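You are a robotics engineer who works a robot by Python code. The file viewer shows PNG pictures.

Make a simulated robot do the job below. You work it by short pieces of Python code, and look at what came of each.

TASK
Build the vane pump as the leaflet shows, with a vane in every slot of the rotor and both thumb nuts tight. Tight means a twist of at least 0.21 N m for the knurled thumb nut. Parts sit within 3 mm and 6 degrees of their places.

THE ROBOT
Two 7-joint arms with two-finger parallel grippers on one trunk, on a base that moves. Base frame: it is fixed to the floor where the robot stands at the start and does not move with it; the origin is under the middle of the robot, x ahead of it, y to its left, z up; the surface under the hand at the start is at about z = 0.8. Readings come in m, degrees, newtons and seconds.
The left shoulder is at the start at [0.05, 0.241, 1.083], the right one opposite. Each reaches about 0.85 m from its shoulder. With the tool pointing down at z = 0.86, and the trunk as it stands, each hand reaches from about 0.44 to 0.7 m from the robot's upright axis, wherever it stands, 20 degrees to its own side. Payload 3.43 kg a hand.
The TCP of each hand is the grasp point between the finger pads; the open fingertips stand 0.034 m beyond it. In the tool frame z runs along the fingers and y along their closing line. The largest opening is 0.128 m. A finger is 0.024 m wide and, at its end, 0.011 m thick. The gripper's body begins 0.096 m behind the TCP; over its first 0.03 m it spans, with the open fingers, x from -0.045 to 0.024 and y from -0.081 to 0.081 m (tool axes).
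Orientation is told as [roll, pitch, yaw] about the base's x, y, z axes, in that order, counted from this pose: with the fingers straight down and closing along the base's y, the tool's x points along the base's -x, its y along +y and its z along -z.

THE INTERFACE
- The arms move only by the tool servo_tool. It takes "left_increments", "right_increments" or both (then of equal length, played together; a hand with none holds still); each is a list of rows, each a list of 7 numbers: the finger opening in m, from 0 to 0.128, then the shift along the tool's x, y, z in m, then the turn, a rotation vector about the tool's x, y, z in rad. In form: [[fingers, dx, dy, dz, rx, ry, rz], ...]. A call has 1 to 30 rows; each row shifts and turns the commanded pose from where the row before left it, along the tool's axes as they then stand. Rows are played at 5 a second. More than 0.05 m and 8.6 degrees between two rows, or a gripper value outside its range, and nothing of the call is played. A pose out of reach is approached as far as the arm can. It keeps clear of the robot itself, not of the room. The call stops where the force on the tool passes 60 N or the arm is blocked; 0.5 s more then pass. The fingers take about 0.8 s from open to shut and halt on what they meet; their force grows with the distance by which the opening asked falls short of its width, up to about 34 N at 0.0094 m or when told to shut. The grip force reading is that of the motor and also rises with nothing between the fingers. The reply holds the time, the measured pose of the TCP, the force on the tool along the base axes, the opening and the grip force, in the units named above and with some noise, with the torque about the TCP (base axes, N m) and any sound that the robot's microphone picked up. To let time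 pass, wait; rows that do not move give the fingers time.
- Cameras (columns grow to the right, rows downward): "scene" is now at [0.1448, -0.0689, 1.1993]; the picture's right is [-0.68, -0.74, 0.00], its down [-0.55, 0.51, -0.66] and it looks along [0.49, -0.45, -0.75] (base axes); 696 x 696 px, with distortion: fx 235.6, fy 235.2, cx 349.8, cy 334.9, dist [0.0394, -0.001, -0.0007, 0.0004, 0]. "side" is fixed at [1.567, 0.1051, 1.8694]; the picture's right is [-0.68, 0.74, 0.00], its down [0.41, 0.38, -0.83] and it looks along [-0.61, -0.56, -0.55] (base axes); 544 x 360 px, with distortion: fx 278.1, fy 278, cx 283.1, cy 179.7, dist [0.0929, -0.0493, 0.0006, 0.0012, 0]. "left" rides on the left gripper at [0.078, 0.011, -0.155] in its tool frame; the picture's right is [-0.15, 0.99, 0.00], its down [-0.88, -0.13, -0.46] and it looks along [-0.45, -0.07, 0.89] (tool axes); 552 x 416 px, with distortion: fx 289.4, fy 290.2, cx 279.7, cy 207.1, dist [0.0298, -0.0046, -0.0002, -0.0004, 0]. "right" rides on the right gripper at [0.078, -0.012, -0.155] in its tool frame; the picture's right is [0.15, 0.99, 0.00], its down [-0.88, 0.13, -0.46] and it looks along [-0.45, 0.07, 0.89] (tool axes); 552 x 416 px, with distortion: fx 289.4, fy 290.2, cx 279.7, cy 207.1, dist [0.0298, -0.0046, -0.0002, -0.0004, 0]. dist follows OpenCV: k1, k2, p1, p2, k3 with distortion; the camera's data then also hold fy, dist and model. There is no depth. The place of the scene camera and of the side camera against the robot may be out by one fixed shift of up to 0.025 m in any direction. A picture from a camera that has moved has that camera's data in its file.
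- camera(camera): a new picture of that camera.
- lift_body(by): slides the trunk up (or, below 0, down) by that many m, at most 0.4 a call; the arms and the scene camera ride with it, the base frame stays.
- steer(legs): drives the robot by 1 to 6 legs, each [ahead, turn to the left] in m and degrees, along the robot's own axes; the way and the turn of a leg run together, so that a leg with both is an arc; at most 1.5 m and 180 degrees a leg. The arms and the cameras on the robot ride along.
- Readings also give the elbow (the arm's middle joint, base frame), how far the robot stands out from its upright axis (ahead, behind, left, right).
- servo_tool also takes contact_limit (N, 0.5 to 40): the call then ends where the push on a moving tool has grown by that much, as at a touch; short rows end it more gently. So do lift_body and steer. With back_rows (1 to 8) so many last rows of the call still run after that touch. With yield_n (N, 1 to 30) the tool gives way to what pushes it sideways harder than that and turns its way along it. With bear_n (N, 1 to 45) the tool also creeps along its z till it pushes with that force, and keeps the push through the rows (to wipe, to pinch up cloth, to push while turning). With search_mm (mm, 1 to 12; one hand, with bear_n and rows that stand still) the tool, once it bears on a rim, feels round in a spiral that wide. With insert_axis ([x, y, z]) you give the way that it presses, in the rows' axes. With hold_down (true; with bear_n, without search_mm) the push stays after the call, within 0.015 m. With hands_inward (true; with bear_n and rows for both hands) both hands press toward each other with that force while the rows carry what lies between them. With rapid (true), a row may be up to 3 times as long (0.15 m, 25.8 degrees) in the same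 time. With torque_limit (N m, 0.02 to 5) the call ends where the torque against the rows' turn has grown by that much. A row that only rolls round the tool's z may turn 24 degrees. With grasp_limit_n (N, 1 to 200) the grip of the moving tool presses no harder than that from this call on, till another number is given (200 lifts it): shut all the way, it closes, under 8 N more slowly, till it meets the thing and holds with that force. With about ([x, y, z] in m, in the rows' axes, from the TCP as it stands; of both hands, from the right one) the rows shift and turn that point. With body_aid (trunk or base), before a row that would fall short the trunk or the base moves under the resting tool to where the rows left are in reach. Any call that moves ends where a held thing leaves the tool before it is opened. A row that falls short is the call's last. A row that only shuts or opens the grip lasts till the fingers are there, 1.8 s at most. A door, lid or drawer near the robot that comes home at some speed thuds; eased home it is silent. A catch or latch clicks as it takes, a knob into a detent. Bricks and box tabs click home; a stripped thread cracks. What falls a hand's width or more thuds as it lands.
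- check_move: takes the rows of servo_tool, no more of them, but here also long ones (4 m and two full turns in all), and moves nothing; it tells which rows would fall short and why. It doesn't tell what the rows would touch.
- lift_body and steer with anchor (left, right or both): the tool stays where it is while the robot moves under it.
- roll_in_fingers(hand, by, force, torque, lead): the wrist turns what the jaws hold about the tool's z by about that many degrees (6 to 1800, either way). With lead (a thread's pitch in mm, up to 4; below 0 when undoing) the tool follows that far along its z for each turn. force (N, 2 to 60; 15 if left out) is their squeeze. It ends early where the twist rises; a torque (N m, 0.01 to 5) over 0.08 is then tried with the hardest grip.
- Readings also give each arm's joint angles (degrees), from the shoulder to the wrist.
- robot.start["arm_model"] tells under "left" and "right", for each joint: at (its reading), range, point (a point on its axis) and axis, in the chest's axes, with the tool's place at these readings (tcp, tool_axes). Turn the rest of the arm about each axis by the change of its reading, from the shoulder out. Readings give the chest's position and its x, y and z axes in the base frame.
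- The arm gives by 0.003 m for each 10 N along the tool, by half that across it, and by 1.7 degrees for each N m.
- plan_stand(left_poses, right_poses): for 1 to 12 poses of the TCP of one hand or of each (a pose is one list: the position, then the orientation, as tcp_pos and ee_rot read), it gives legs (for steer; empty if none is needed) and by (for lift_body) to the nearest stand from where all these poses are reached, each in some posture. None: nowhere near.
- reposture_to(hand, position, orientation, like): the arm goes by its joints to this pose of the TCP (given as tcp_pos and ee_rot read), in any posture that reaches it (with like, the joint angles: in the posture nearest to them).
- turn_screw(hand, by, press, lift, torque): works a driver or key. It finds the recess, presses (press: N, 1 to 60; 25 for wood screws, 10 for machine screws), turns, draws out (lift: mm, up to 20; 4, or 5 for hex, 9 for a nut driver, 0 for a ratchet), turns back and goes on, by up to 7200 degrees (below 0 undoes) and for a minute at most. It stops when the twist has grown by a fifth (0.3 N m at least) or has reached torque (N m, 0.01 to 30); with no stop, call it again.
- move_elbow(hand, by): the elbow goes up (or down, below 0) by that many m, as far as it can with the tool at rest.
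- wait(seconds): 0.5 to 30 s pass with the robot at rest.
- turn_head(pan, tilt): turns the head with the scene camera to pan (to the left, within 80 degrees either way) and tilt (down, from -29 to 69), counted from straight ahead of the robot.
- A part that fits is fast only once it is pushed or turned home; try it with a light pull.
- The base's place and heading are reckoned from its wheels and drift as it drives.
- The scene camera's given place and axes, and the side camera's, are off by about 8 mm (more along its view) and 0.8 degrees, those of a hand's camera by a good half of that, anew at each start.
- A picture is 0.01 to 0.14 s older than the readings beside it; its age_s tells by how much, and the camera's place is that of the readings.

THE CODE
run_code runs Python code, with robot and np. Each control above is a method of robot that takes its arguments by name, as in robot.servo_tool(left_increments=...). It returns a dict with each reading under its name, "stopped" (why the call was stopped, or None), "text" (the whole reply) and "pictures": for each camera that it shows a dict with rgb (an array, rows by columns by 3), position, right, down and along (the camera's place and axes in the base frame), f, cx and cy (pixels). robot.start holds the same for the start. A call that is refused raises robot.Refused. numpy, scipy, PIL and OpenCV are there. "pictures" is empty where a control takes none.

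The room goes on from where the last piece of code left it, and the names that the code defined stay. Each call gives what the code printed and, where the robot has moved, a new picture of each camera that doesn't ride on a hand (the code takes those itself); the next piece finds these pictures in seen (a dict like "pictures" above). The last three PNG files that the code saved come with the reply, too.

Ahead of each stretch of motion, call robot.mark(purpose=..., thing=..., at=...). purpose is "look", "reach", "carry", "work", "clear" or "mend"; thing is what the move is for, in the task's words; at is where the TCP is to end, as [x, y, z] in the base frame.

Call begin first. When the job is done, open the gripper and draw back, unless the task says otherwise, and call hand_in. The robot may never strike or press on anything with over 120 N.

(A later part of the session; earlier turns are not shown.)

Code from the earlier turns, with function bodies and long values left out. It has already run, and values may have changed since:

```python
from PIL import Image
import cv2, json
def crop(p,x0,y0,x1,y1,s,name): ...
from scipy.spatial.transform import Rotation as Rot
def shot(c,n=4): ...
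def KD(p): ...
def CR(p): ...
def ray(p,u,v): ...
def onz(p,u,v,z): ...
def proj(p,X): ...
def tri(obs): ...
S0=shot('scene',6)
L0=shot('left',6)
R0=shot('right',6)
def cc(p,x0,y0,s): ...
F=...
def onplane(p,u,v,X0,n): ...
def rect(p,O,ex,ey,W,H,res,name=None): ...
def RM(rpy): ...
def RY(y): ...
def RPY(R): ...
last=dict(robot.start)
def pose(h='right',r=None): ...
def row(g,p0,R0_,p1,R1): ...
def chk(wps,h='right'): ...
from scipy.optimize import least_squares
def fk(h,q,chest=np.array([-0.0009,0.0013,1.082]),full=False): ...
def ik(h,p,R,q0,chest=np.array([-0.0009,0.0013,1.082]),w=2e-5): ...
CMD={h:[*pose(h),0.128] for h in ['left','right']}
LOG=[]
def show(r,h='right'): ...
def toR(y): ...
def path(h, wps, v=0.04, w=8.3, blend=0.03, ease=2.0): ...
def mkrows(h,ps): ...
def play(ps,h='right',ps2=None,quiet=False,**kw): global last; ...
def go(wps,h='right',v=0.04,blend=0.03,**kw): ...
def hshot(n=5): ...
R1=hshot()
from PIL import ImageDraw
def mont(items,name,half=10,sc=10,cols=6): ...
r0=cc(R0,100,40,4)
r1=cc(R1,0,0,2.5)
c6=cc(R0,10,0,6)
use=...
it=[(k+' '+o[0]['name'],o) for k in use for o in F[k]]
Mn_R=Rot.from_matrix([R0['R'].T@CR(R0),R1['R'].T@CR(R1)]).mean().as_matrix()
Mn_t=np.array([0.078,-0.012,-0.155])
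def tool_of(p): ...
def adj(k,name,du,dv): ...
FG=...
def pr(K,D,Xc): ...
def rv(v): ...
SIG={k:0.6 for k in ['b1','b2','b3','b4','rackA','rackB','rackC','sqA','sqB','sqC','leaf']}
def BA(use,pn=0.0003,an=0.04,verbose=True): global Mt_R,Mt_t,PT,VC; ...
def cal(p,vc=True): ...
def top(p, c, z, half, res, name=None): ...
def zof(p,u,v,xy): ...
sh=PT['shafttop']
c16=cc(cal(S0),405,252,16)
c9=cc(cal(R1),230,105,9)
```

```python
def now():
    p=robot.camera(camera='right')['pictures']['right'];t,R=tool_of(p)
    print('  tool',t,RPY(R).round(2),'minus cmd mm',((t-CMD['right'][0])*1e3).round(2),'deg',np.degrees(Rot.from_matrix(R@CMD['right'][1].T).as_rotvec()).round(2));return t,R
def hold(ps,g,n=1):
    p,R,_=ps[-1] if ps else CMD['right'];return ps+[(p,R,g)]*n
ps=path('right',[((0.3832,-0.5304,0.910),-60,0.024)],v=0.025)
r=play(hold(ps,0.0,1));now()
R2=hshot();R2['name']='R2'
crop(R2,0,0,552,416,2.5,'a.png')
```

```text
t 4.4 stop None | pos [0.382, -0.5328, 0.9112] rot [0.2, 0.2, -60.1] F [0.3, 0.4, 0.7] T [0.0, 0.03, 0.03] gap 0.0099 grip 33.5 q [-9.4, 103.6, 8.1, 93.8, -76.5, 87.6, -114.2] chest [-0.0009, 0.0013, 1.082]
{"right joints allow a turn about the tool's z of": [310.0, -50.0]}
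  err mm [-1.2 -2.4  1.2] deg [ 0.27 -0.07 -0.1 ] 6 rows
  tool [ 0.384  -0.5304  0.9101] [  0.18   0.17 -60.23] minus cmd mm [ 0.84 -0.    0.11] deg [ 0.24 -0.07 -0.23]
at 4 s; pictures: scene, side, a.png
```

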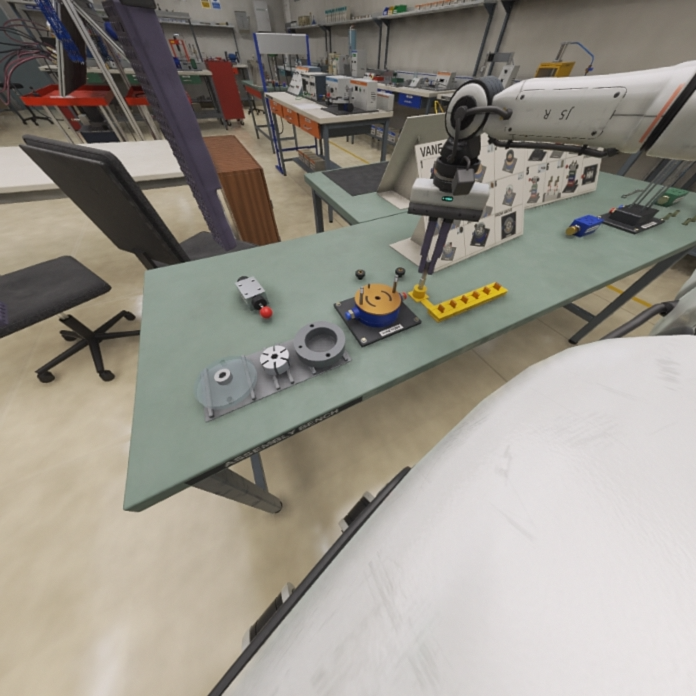

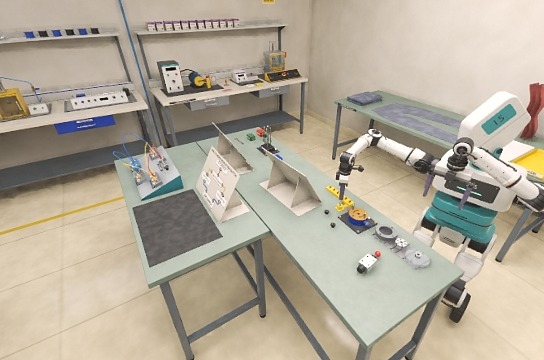

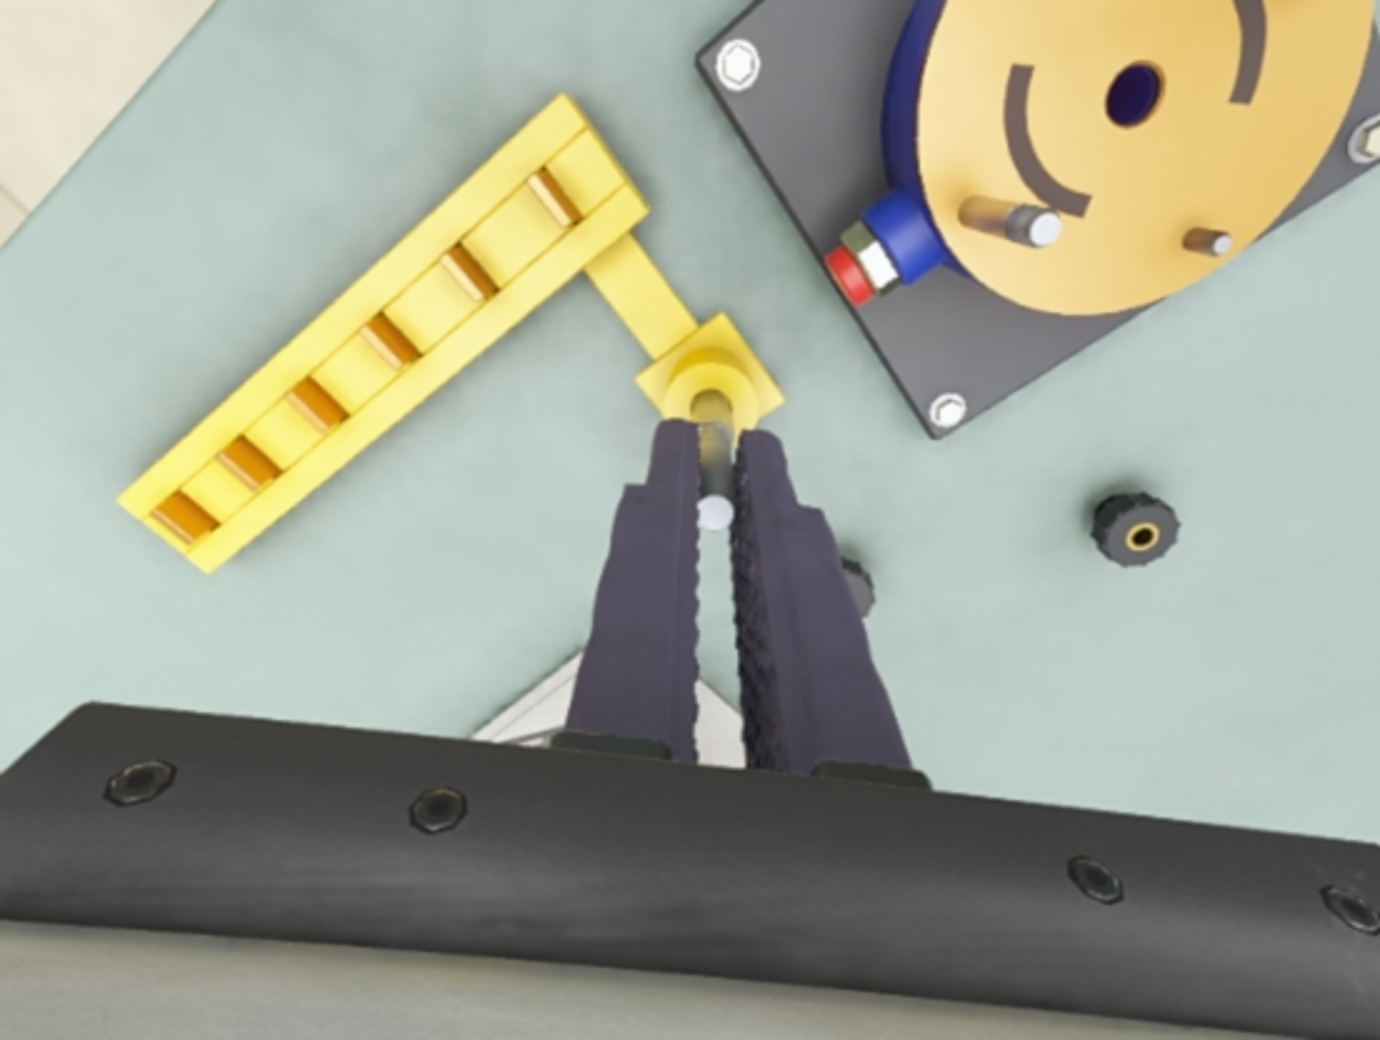

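```python
RAD={'bore':.010,'studR_top':.0038,'studL_top':.0038,'pin_top':.0033,'nutL':.007,'nutR':.007,'ringh1':.007,'ringh2':.007,'ringpin':.006,'rotor':.022,'cover':.012,'b1':.008,'b2':.008,'b3':.008,'b4':.008}
def auto(k,p,ref=None,srch=0.004,thr=0.8,add=True):
    X=PT[k];rad=RAD.get(k,.006);res=0.00015;q=cal(p)
    uv=proj(q,X)[0]
    if not(8<uv[0]<p['rgb'].shape[1]-8 and 8<uv[1]<p['rgb'].shape[0]-8): return None
    def sc(o):
        c=cal(o[0])['position']-X;d=q['position']-X
        return np.linalg.norm(c)*(1+np.linalg.norm(c/np.linalg.norm(c)-d/np.linalg.norm(d)))
    o=ref or min([o for o in F[k] if o[0] is not p],key=sc);c=cal(o[0]);X0=onz(c,o[1],o[2],X[2])
    n=int(rad/res);m=int(srch/res)
    T=top(c,X0,X[2],(n+.001)*res,res).astype(np.float32);I=top(q,X,X[2],(n+m+.001)*res,res).astype(np.float32)
    g=np.arange(2*n)-n+.5;mask=(np.hypot(*np.meshgrid(g,g))<n).astype(np.float32)
    Cc=np.nan_to_num(cv2.matchTemplate(I,T,cv2.TM_CCOEFF_NORMED,mask=np.dstack([mask]*3)),posinf=0,neginf=0)
    j,i=np.unravel_index(Cc.argmax(),Cc.shape)
    if Cc.max()<thr or min(i,j)==0 or max(i,j)>=2*m: return None
    pk=lambda a,b,c:0.5*(a-c)/(a-2*b+c)
    Y=X+np.array([-(j+pk(*Cc[j-1:j+2,i])-m),-(i+pk(*Cc[j,i-1:i+2])-m),0])*res
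    u,v=proj(q,Y)[0]
    if add: F[k]=[o for o in F[k] if o[0] is not p]+[(p,u,v)]
    return k,round(float(Cc.max()),2),((Y-X)[:2]*1e3).round(2)
static=[k for k in use if k not in('shafttop','leaf')]
print([a for a in [auto(k,R2) for k in static] if a])
BA(use,verbose=False);print(PT['bore'],PT['shafttop'],PT['studR_top'])
t2,Rt2=tool_of(R2);sb=Rt2.T@(np.r_[PT['shafttop'][:2],0.804]-t2);print('shaft bottom in tool',sb)
tg=np.r_[PT['bore'][:2],0.860]-RY(-60)@sb;print(tg)
robot.mark(purpose='carry',thing='shaft',at=[float(tg[0]),float(tg[1]),0.93])
p0=CMD['right'][0]
r=go([((p0[0],p0[1],0.945),-60,0,0.015),((p0[0],p0[1],1.022),-60,0),((tg[0],tg[1],1.022),-60,0),(tg,-60,0,0.025)],blend=0.022);now()
R3=hshot();R3['name']='R3';L3=shot('left');S3=shot('scene')
crop(R3,0,0,552,416,2.5,'a.png');crop(L3,20,140,120,220,8,'b.png');crop(R3,250,130,330,210,10,'c.png')
```

```text
[('bore', 0.99, array([ 0.82, -1.19])), ('studR_top', 0.98, array([ 0.96, -0.97])), ('pin_top', 0.98, array([ 1.14, -0.94])), ('nutL', 0.98, array([ 0.63, -0.72])), ('b2', 0.98, array([ 1.35, -1.02])), ('b4', 0.97, array([ 1.08, -0.86])), ('rackA', 0.99, array([ 1.33, -1.  ])), ('rackB', 0.98, array([ 1.29, -0.79])), ('rackC', 0.98, array([ 1.42, -1.14])), ('sqA', 0.99, array([ 0.93, -1.12])), ('sqB', 0.99, array([ 1.19, -0.81])), ('sqC', 0.99, array([ 1.46, -0.85]))]
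cost 19.991712302335195 97 mount [-0.33 -2.28  5.83 -0.42 -7.97  4.46 -0.42  0.08  1.08 -0.11  0.  ] sd [0.77 0.52 1.17 2.06 2.19 2.58]
S0 [-1.93 -0.96  4.79  4.32  4.16  6.15]
L0 [ 1.94 10.03  2.07 -0.42  4.46 -4.4 ]
R0 [ 0.03 -0.03  0.   -0.18  0.02  0.21]
R1 [ 0.43 -0.36 -0.01 -0.13 -0.3  -0.11]
R2 [-0.48  0.4   0.    0.15  0.1  -0.08]
[]
[ 0.4103 -0.3978  0.8525] [ 0.3838 -0.5308  0.9033] [ 0.3988 -0.4393  0.8974]
shaft bottom in tool [-0.0006 -0.0008  0.1061]
[ 0.4107 -0.3969  0.9661]
t 7.1 stop None | pos [0.4103, -0.3978, 0.9672] rot [0.2, 0.3, -60.2] F [0.0, 0.5, -0.7] T [0.01, 0.02, -0.04] gap 0.0099 grip 33.9 q [-20.9, 122.6, 22.0, 102.9, -60.6, 81.5, -96.9] chest [0.0012, 0.001, 1.0823]
{"right joints allow a turn about the tool's z of": [280.0, -80.0]}
  err mm [-0.4336 -0.8692  1.0952] deg [ 0.36 -0.02 -0.2 ] 12 rows
  tool [ 0.4112 -0.3963  0.9674] [  0.28   0.24 -60.36] minus cmd mm [0.42 0.61 1.34] deg [ 0.34 -0.13 -0.36]
at 7 s; pictures: scene, side, a.png, b.png, c.png
```

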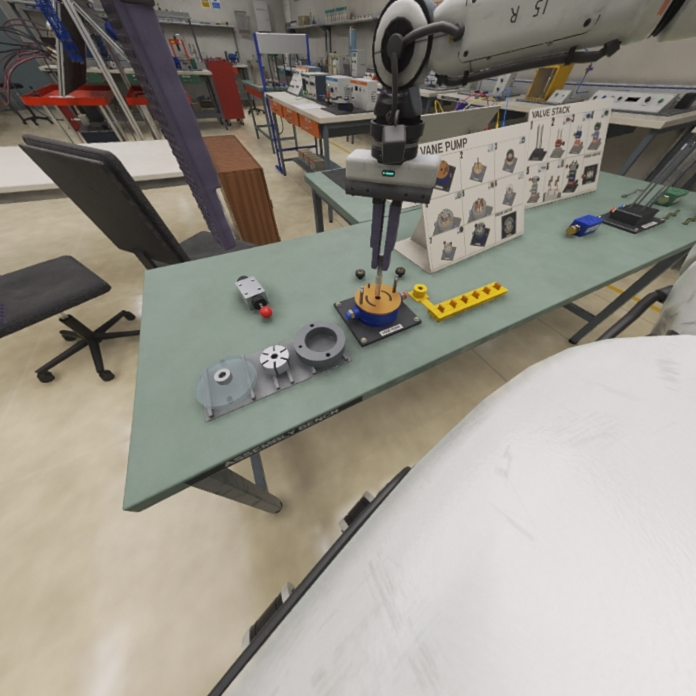

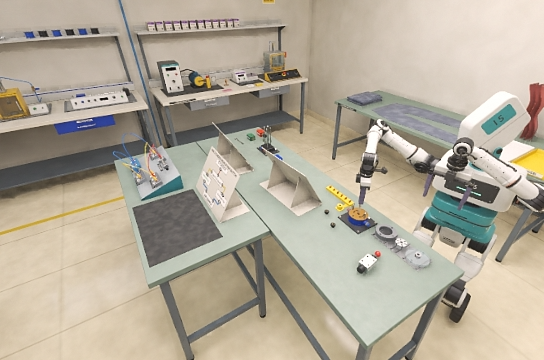

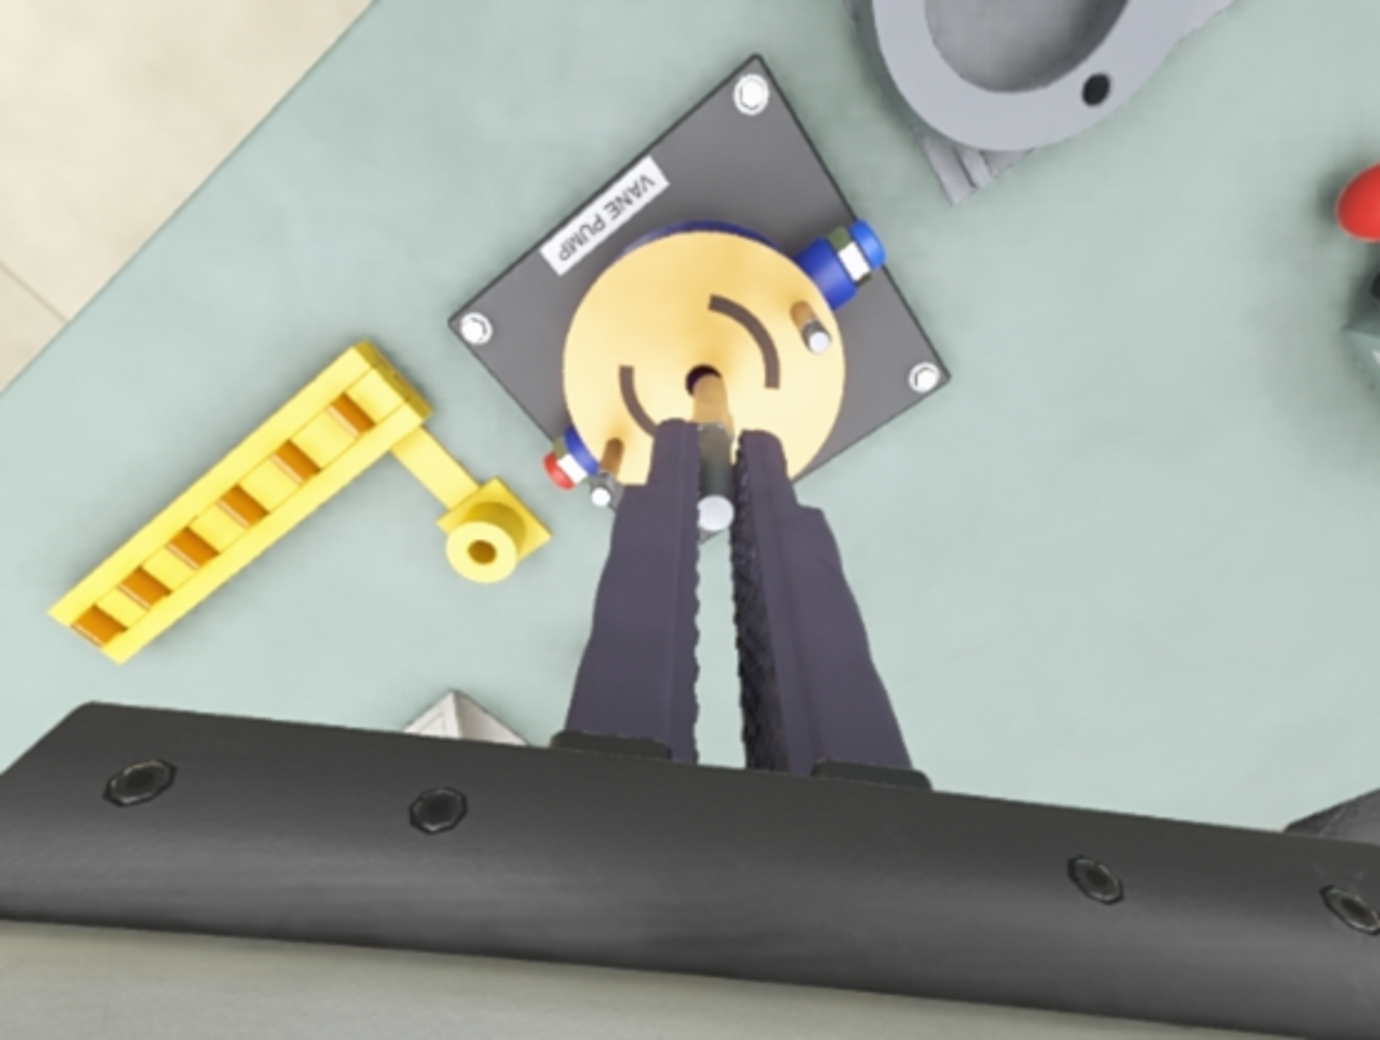

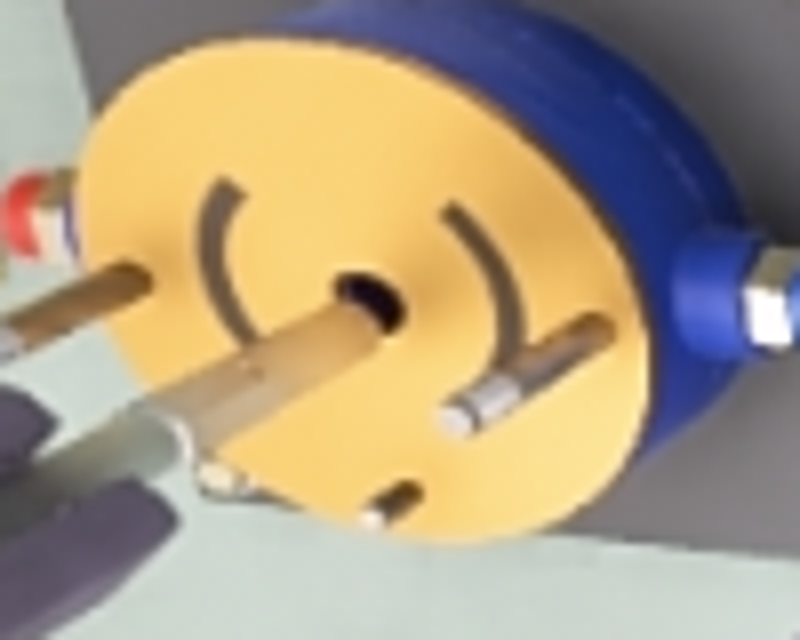

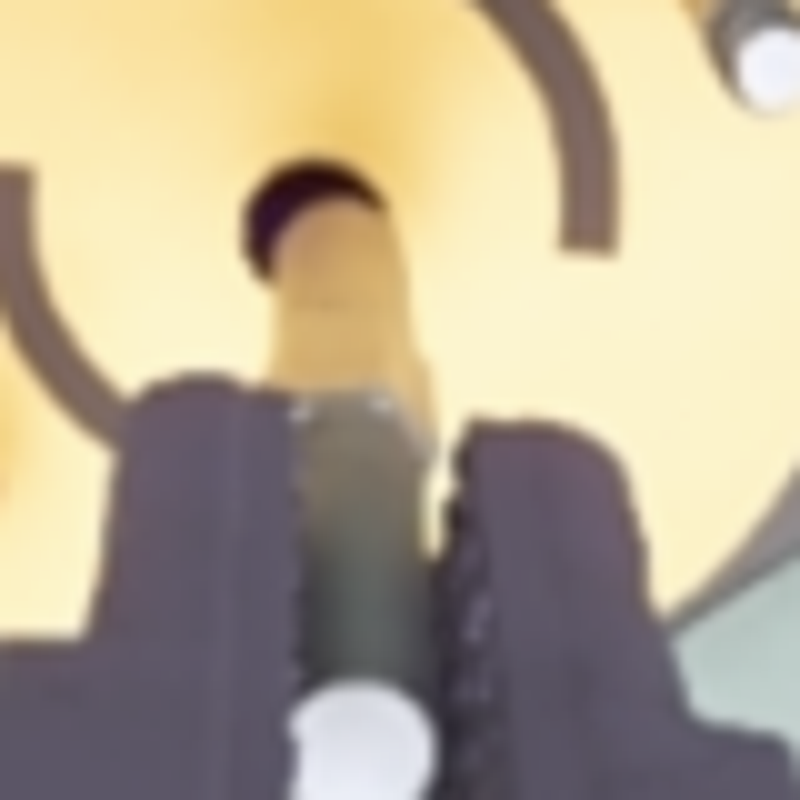

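```python
def circ(c,r,n=48,R=np.eye(3)):
    a=np.linspace(0,2*np.pi,n+1);return np.array(c)+(np.c_[np.cos(a),np.sin(a),0*a]*r)@R.T
def over(p,curves,name,box=None,sc=None,pad=12):
    uvs=[proj(p,np.array(c,float)) for c in curves]
    if box is None:
        A=np.vstack(uvs);box=[int(A[:,0].min()-pad),int(A[:,1].min()-pad),int(A[:,0].max()+pad),int(A[:,1].max()+pad)]
    x0,y0,x1,y1=box;sc=sc or max(1,int(900/max(x1-x0,y1-y0)))
    im=Image.fromarray(p['rgb']).crop(box).resize(((x1-x0)*sc,(y1-y0)*sc),Image.BICUBIC);d=ImageDraw.Draw(im)
    cols=[(255,0,0),(0,160,255),(0,200,0),(255,0,255)]
    for i,uv in enumerate(uvs):
        q=(uv-[x0,y0]+.5)*sc-.5;d.line([tuple(x) for x in q],fill=cols[i%4])
    im.save(name);print(name,box,sc)
print([a for a in [auto(k,R3) for k in static if k not in('bore','pin_top')] if a])
c10=cc(R3,250,130,10);F['bore'].append(c10(314,229))
BA(use,pn=0.0007,an=0.05,verbose=False)
def tool_true(p):
    q=cal(p);R=CR(q)@Mt_R.T;return q['position']-R@Mt_t,R
L3['name']='L3'
print([a for a in [auto(k,L3,srch=0.008) for k in ['studL_top','pin_top','nutL','nutR','b1','b2','b3','ringh1','ringpin','rotor','cover']] if a])
BA(use,pn=0.0007,an=0.05,verbose=False)
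X,e_=tri([cc(cal(R3),250,130,10)(338,258),cc(cal(L3),20,140,8)(348,325)]);print(X,e_,PT['bore'],PT['shafttop'],PT['studL_top'],PT['studR_top'])
t2,Rt2=tool_true(R2);sb=Rt2.T@(np.r_[PT['shafttop'][:2],PT['shafttop'][2]-0.1]-t2);t3,Rt3=tool_true(R3);print(sb,t3+Rt3@sb,t3,CMD['right'][0])
for p,n_ in [(R3,'a.png'),(L3,'b.png')]: over(cal(p),[circ(PT['bore'],.0066),circ(X,.0055),circ(t3+Rt3@sb,.0055)],n_,sc=16)
```

```text
[('studR_top', 0.86, array([-0.82, -1.18])), ('studL_top', 0.88, array([-0.51, -0.71])), ('b1', 0.94, array([-0.34, -1.03])), ('b2', 0.9, array([-0.32,  0.25])), ('b3', 0.9, array([-0.08, -0.73])), ('ringh2', 0.97, array([-0.59, -1.38])), ('rackA', 0.81, array([-1.4 , -2.41])), ('rackC', 0.99, array([-0.82, -1.24])), ('sqA', 0.93, array([-1.31, -3.11])), ('sqB', 0.92, array([-0.57, -0.86]))]
cost 21.04112865415044 119 mount [-0.83 -2.15  5.65  0.5  -5.42  3.9  -0.45  0.06  1.08 -0.1   0.  ] sd [0.74 0.54 1.19 2.28 2.15 2.62]
S0 [-2.05 -1.62  5.19  3.77  5.9   7.35]
L0 [ 1.84  9.31  2.61  0.05  5.87 -3.83]
R0 [ 0.27 -0.16 -0.22 -0.12 -0.12  0.15]
R1 [ 0.26 -0.57  0.01 -0.05 -0.14 -0.05]
R2 [-0.92  0.33  0.25  0.1   0.02 -0.29]
R3 [ 0.26  0.35 -0.07  0.05  0.07  0.28]
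[('b2', 'R3', array([-0.61,  0.45])), ('sqA', 'R0', array([-0.48, -0.5 ]))]
[('studL_top', 0.8, array([-3.35,  3.01]))]
cost 21.07750536179003 121 mount [-0.83 -2.15  5.66  0.5  -5.42  3.89 -0.45  0.07  1.08 -0.1  -0.  ] sd [0.74 0.54 1.19 2.28 2.15 2.61]
S0 [-2.07 -1.6   5.18  3.76  5.9   7.36]
L0 [ 1.83  9.33  2.59  0.03  5.87 -3.82]
R0 [ 0.26 -0.16 -0.22 -0.12 -0.12  0.15]
R1 [ 0.25 -0.57  0.01 -0.06 -0.14 -0.05]
R2 [-0.92  0.32  0.24  0.1   0.02 -0.29]
R3 [ 0.26  0.35 -0.07  0.05  0.07  0.28]
L3 [ 1.45 -1.02  1.28 -1.55 -1.42  0.62]
[('b2', 'R3', array([-0.61,  0.45])), ('sqA', 'R0', array([-0.48, -0.5 ]))]
[ 0.4092 -0.3921  0.8799] [0.0012, 0.0012] [ 0.4098 -0.3979  0.8529] [ 0.3834 -0.5308  0.9039] [ 0.4213 -0.3563  0.8974] [ 0.3982 -0.4395  0.8981]
[-0.0011 -0.0004  0.1065] [ 0.4118 -0.3965  0.8609] [ 0.4114 -0.396   0.9674] [ 0.4107 -0.3969  0.9661]
a.png [261, 133, 303, 174] 16
b.png [46, 157, 87, 194] 16
at 7 s; pictures: a.png, b.png
```

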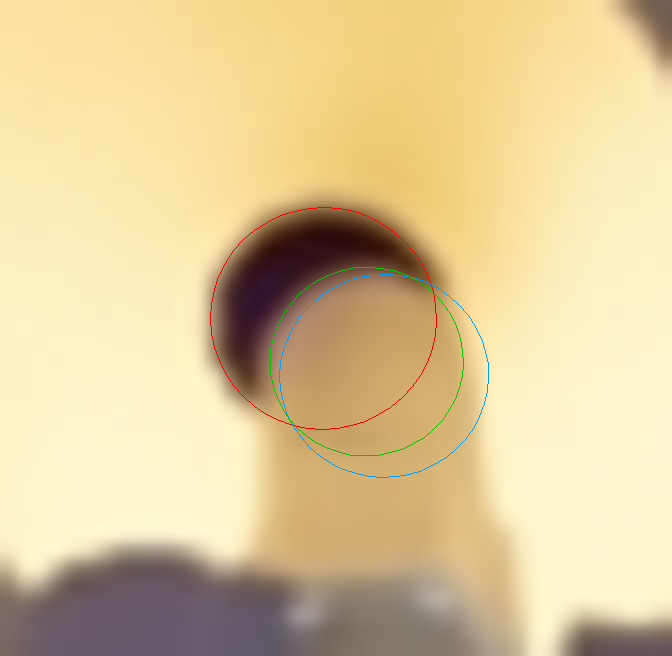

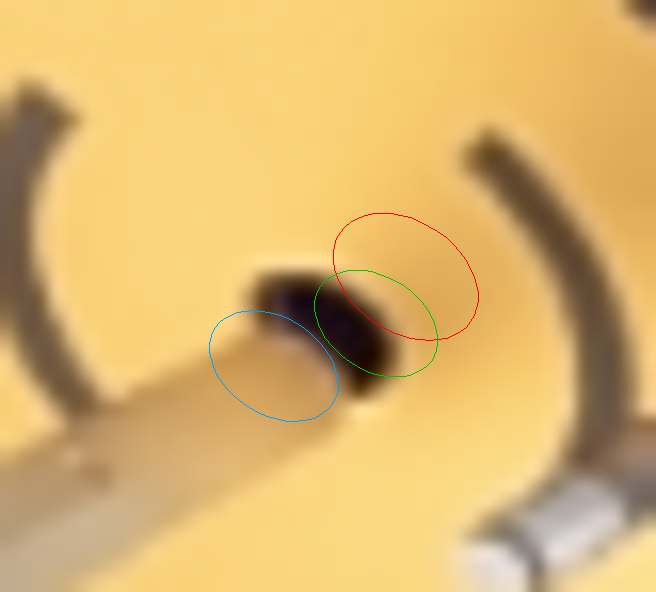

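```python
for k in F: F[k]=[o for o in F[k] if o[0] is not L3]
p0=CMD['right'][0];a_=p0+[-0.0019,-0.0014,-0.004]
r=go([(a_,-60,0,0.005),(a_-[0,0,0.038],-60,0,0.004)],blend=0.001,contact_limit=6);t,Rt=now();print(t+Rt@sb)
R4=hshot();R4['name']='R4';S4=shot('scene')
crop(S4,340,250,430,340,10,'b.png');crop(R4,210,100,360,230,7,'c.png')
```

```text
t 10.2 stop stopped in row 13 (right hand): the force on the tool changed by as much as was asked; the commanded pose now lies on the row's line, as far along as the tool got | pos [0.407, -0.3987, 0.9304] rot [-0.1, -0.1, -60.2] F [-0.5, 1.3, 1.2] T [0.13, 0.09, 0.03] gap 0.0099 grip 34.2 q [-23.6, 121.1, 20.0, 105.6, -64.0, 76.8, -95.5] chest [0.001, 0.0013, 1.0822]
{"right joints allow a turn about the tool's z of": [280.0, -80.0], 'stopped in row 13 (right hand)': "the force on the tool changed by as much as was asked; the commanded pose now lies on the row's line, as far along as the tool got"}
  err mm [-1.8336 -0.3692  6.2952] deg [-0.14  0.04 -0.2 ] 13 rows
  tool [ 0.4091 -0.3968  0.9316] [  0.15  -0.04 -60.18] minus cmd mm [2.09 1.9  1.19] deg [ 0.17 -0.18  0.02]
[ 0.4095 -0.3979  0.8251]
at 10 s; pictures: scene, side, b.png, c.png
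```

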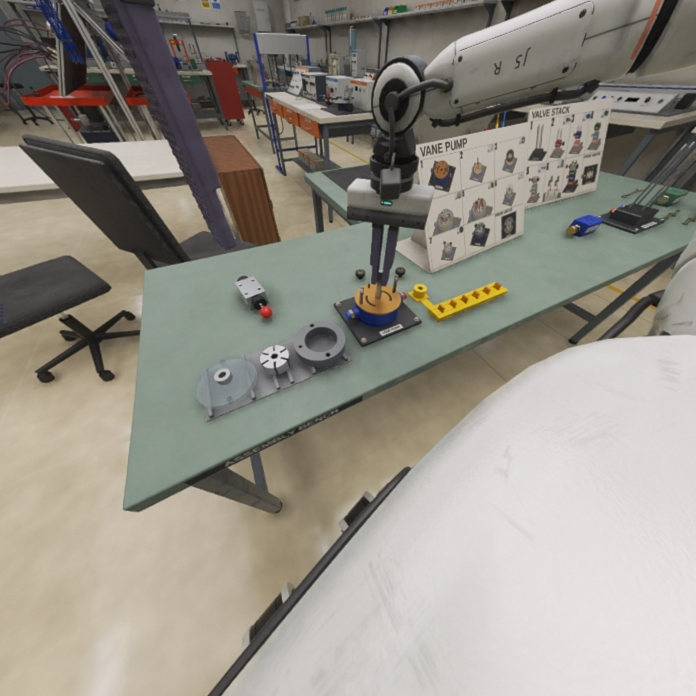

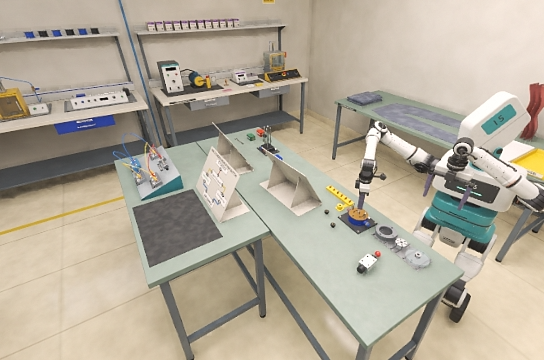

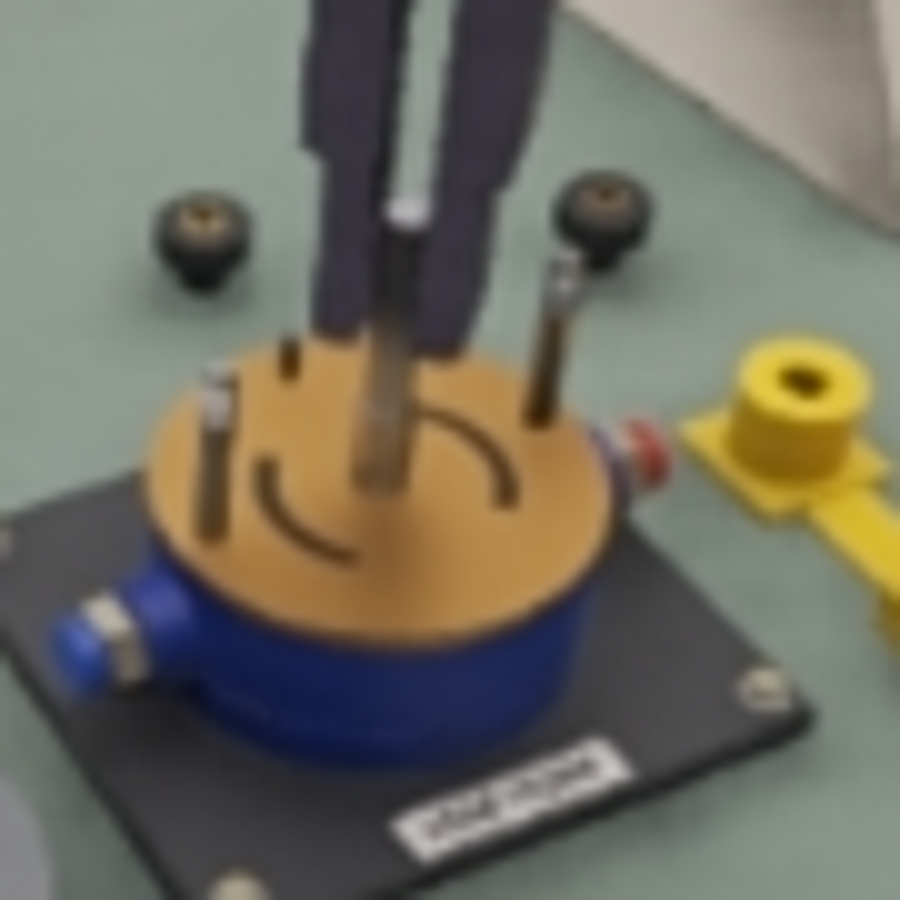

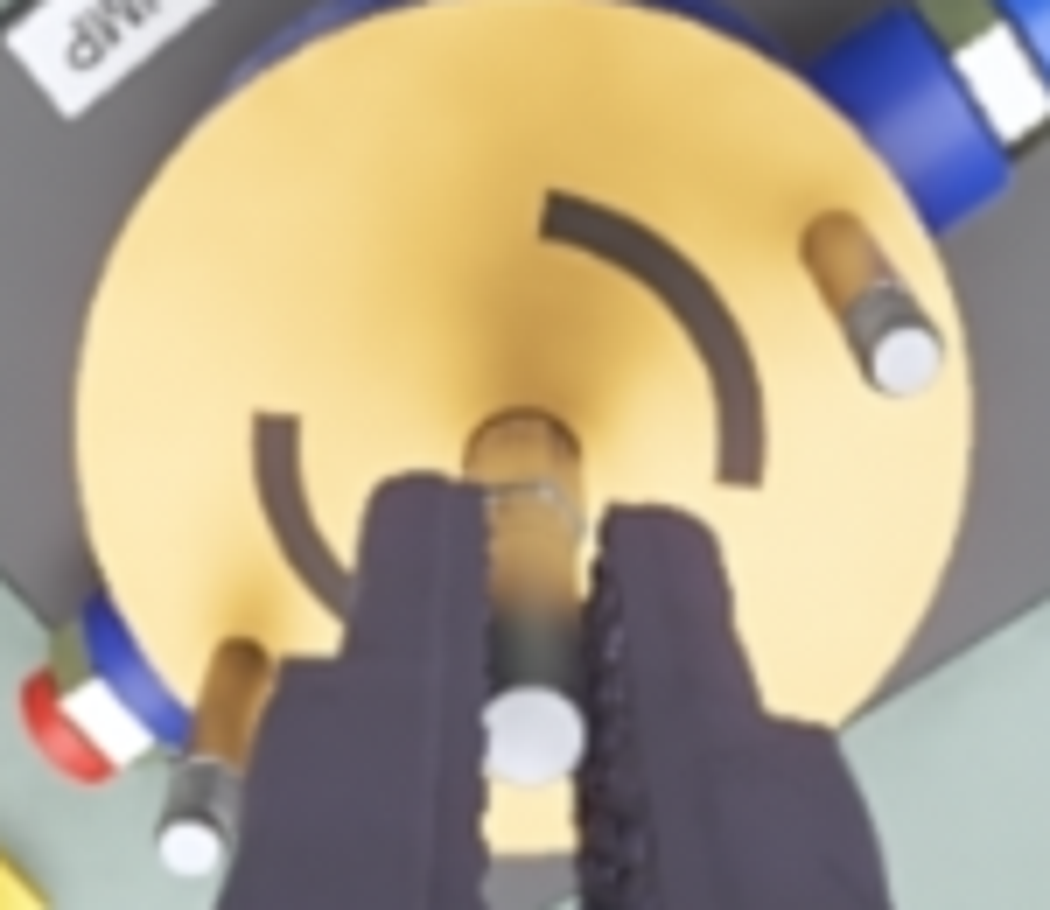

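```python
def play(ps,h='right',ps2=None,quiet=False,**kw):
    global last
    a={h+'_increments':mkrows(h,ps)};st=list(CMD[h])
    if ps2: a['left_increments']=mkrows('left',ps2)
    r=robot.servo_tool(**a,**kw);last=r;LOG.append({k:v for k,v in r.items() if k!='pictures'})
    CMD[h]=list(ps[-1])
    if ps2: CMD['left']=list(ps2[-1])
    if not quiet: show(r,h)
    if r['stopped'] or 'bear_n' in kw or 'yield_n' in kw:
        t,R=tool_of(robot.camera(camera='right')['pictures']['right'])
        if 'bear_n' in kw or 'yield_n' in kw: CMD[h][:2]=t,R
        else:
            Q=[st]+ps;best=None
            for A,B in zip(Q[:-1],Q[1:]):
                d=B[0]-A[0];u=np.clip((t-A[0])@d/(d@d+1e-12),0,1);x=A[0]+u*d
                if best is None or np.linalg.norm(x-t)<best[0]: best=(np.linalg.norm(x-t),x,B)
            CMD[h]=[best[1],best[2][1],best[2][2]]
    return r
def show(r,h='right'):
    print('t',r['t'],'stop',r['stopped'],'| pos',r[h+'_tcp_pos'],'rot',r[h+'_ee_rot'],'F',r[h+'_ft_force'],'T',r[h+'_torque'],'gap',r[h+'_finger_gap'],'grip',r[h+'_grip_force'],'q',r[h+'_joint angles'],'cz',r['chest position'][2])
    ex={k:v for k,v in r.items() if k not in robot.start and 'joints allow' not in k and not k.startswith('stopped in')}
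    if ex: print(ex)
CMD['right']=[np.r_[a_[:2],0.9312],RY(-60),0.0]
print([a for a in [auto(k,R4) for k in static if k not in('bore','pin_top','sqA','rackA','rackB')] if a])
p0=CMD['right'][0];rc=(PT['ringh1']+PT['ringh2'])/2;print(rc)
robot.mark(purpose='clear',thing='shaft',at=[float(p0[0]),float(p0[1]),0.985])
r=play(hold([],0.026,1))
ps=path('right',[((p0[0],p0[1],0.99),-60,0.03,0.03),((rc[0],rc[1]-0.02,0.98),-60,0.128),((rc[0],rc[1],0.915),-60,0.128)],blend=0.025)
n=len(ps);pl,Rl,gl=CMD['left'];ss=lambda x:x*x*(3-2*x)
ps2=[(pl+np.array([0,0.26,0])*ss((i+1)/n),Rl,0.128) for i in range(n)]
print(n,robot.check_move(right_increments=mkrows('right',ps),left_increments=mkrows('left',ps2))['text'])
```

```text
[('studR_top', 0.97, array([-0.02, -1.01])), ('studL_top', 0.98, array([-0.01, -0.06])), ('b1', 0.98, array([-0.18, -0.09])), ('b2', 0.99, array([0.  , 0.24])), ('b3', 0.97, array([0.66, 0.03])), ('ringh2', 1.0, array([0.03, 0.29])), ('sqB', 0.92, array([ 0.32, -1.02]))]
[ 0.4137 -0.2325  0.8343]
t 10.8 stop None | pos [0.4087, -0.3999, 0.9305] rot [-0.1, 0.0, -60.2] F [0.1, -0.4, 0.3] T [0.03, 0.01, 0.0] gap 0.0259 grip 0.0 q [-23.5, 120.9, 19.9, 105.4, -64.0, 76.9, -95.7] cz 1.0823
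{'left_mean force': [0.03, -0.07, 0.28], 'right_mean force': [-0.29, 0.67, 0.06]}
9 every row is in reach
at 11 s; pictures: scene, side
```

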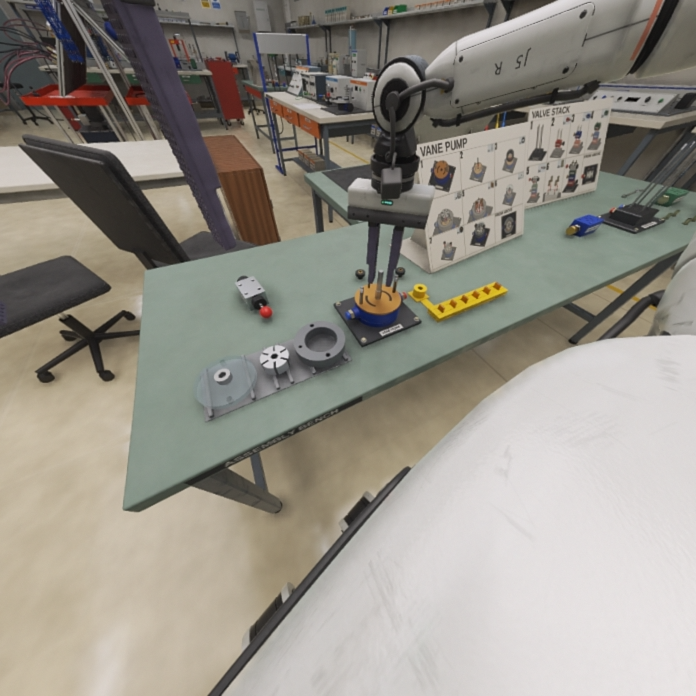

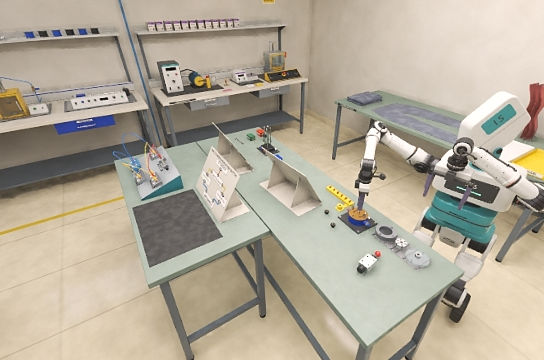

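```python
R5=hshot();R5['name']='R5'
robot.mark(purpose='reach',thing='cam ring',at=[float(rc[0]),float(rc[1]),0.85])
r=play(ps,ps2=ps2);now();print(r['left_tcp_pos'],r['left_elbow'])
R6=hshot();R6['name']='R6'
print([a for a in [auto(k,R6) for k in ['ringh1','ringh2','ringpin','rotor','cover','b1','b2','b3','studL_top']] if a])
BA(use,pn=0.0007,an=0.05)
crop(R6,0,0,552,416,2.5,'a.png');top(cal(R6),rc,PT['ringh1'][2],0.06,0.00012,'b.png');top(cal(R5),PT['bore'],0.8765,0.015,0.00004,'c.png');
```

```text
t 13.1 stop None | pos [0.4126, -0.2328, 0.9149] rot [-0.1, -0.2, -60.2] F [-0.3, -0.7, -0.7] T [0.0, 0.05, -0.02] gap 0.1279 grip 0.0 q [-41.8, 137.6, 42.0, 113.2, -61.6, 68.9, -69.1] cz 1.0821
  tool [ 0.4138 -0.2319  0.9145] [  0.19  -0.02 -60.33] minus cmd mm [ 0.1   0.52 -0.53] deg [ 0.08 -0.17 -0.33]
[0.3655, 0.2023, 1.1303] [0.215, 0.4403, 1.2587]
[('ringh1', 0.99, array([ 0.22, -1.1 ])), ('ringh2', 0.99, array([ 0.25, -1.2 ])), ('ringpin', 0.99, array([ 0.44, -1.26])), ('rotor', 0.95, array([ 0.37, -1.24])), ('b3', 0.84, array([ 0.66, -1.37]))]
cost 24.455164506027838 143 mount [-0.82 -2.07  5.63  0.75 -5.41  4.41 -0.45  0.04  1.08 -0.1  -0.  ] sd [0.71 0.51 1.18 2.14 1.97 2.17]
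S0 [-1.36 -2.6   5.1   3.81  5.76  6.83]
L0 [ 1.89  8.07  2.31  0.31  5.27 -4.37]
R0 [ 0.44 -0.22 -0.37 -0.14 -0.17  0.11]
R1 [ 0.23 -0.47  0.15  0.   -0.2  -0.04]
R2 [-0.94  0.43  0.55  0.09 -0.   -0.27]
R3 [ 0.17  0.09  0.17  0.   -0.    0.43]
R4 [ 0.17 -0.17 -0.63 -0.01  0.13 -0.24]
R6 [-0.21  0.33  0.08  0.06  0.04  0.07]
bore [ 0.4096 -0.398   0.8539] [0.53 0.54 1.45]
studR_top [ 0.3979 -0.4396  0.8992] [0.51 0.54 1.39]
studL_top [ 0.421  -0.3564  0.8984] [0.58 0.54 1.49]
pin_top [ 0.4491 -0.4088  0.8652] [0.59 0.57 1.46]
nutL [ 0.5418 -0.4722  0.8216] [0.95 0.75 1.73]
nutR [ 0.4726 -0.5607  0.8229] [1.59 3.16 3.08]
shafttop [ 0.3832 -0.5305  0.9047] [0.64 0.79 1.79]
b1 [ 0.3656 -0.3135  0.8119] [0.62 0.63 1.95]
b2 [ 0.3285 -0.4482  0.812 ] [0.55 0.63 1.72]
b3 [ 0.4914 -0.3477  0.812 ] [0.76 0.67 1.64]
b4 [ 0.4536 -0.4829  0.8125] [2.21 0.82 4.94]
ringh1 [ 0.3719 -0.2216  0.8352] [0.65 0.68 1.66]
ringh2 [ 0.4551 -0.2445  0.8355] [0.7  0.66 1.55]
ringpin [ 0.4247 -0.1935  0.8353] [0.84 0.75 2.07]
rotor [ 0.4382 -0.1435  0.8351] [0.89 0.85 1.89]
cover [ 0.4629 -0.0538  0.8369] [1.2  1.24 2.14]
rackA [ 0.2926 -0.4859  0.8119] [0.65 0.73 2.23]
rackB [ 0.3311 -0.4957  0.8147] [0.62 0.86 4.62]
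rackC [ 0.273  -0.7077  0.8149] [0.96 2.12 2.66]
sqA [ 0.4077 -0.5172  0.8033] [0.84 0.94 2.64]
sqB [ 0.3605 -0.5449  0.8032] [0.64 1.01 2.23]
sqC [ 0.3719 -0.5084  0.7957] [1.12 1.19 6.22]
leaf [ 0.4222 -0.6394  0.7889] [ 5.33  9.4  18.02]
[('studR_top', 'L0', array([-0.53,  0.32])), ('studL_top', 'S0', array([-0.32, -0.51])), ('b2', 'L0', array([ 0.66, -0.03])), ('sqA', 'R0', array([-0.46, -0.49]))]
at 13 s; pictures: scene, side, a.png, b.png, c.png
```

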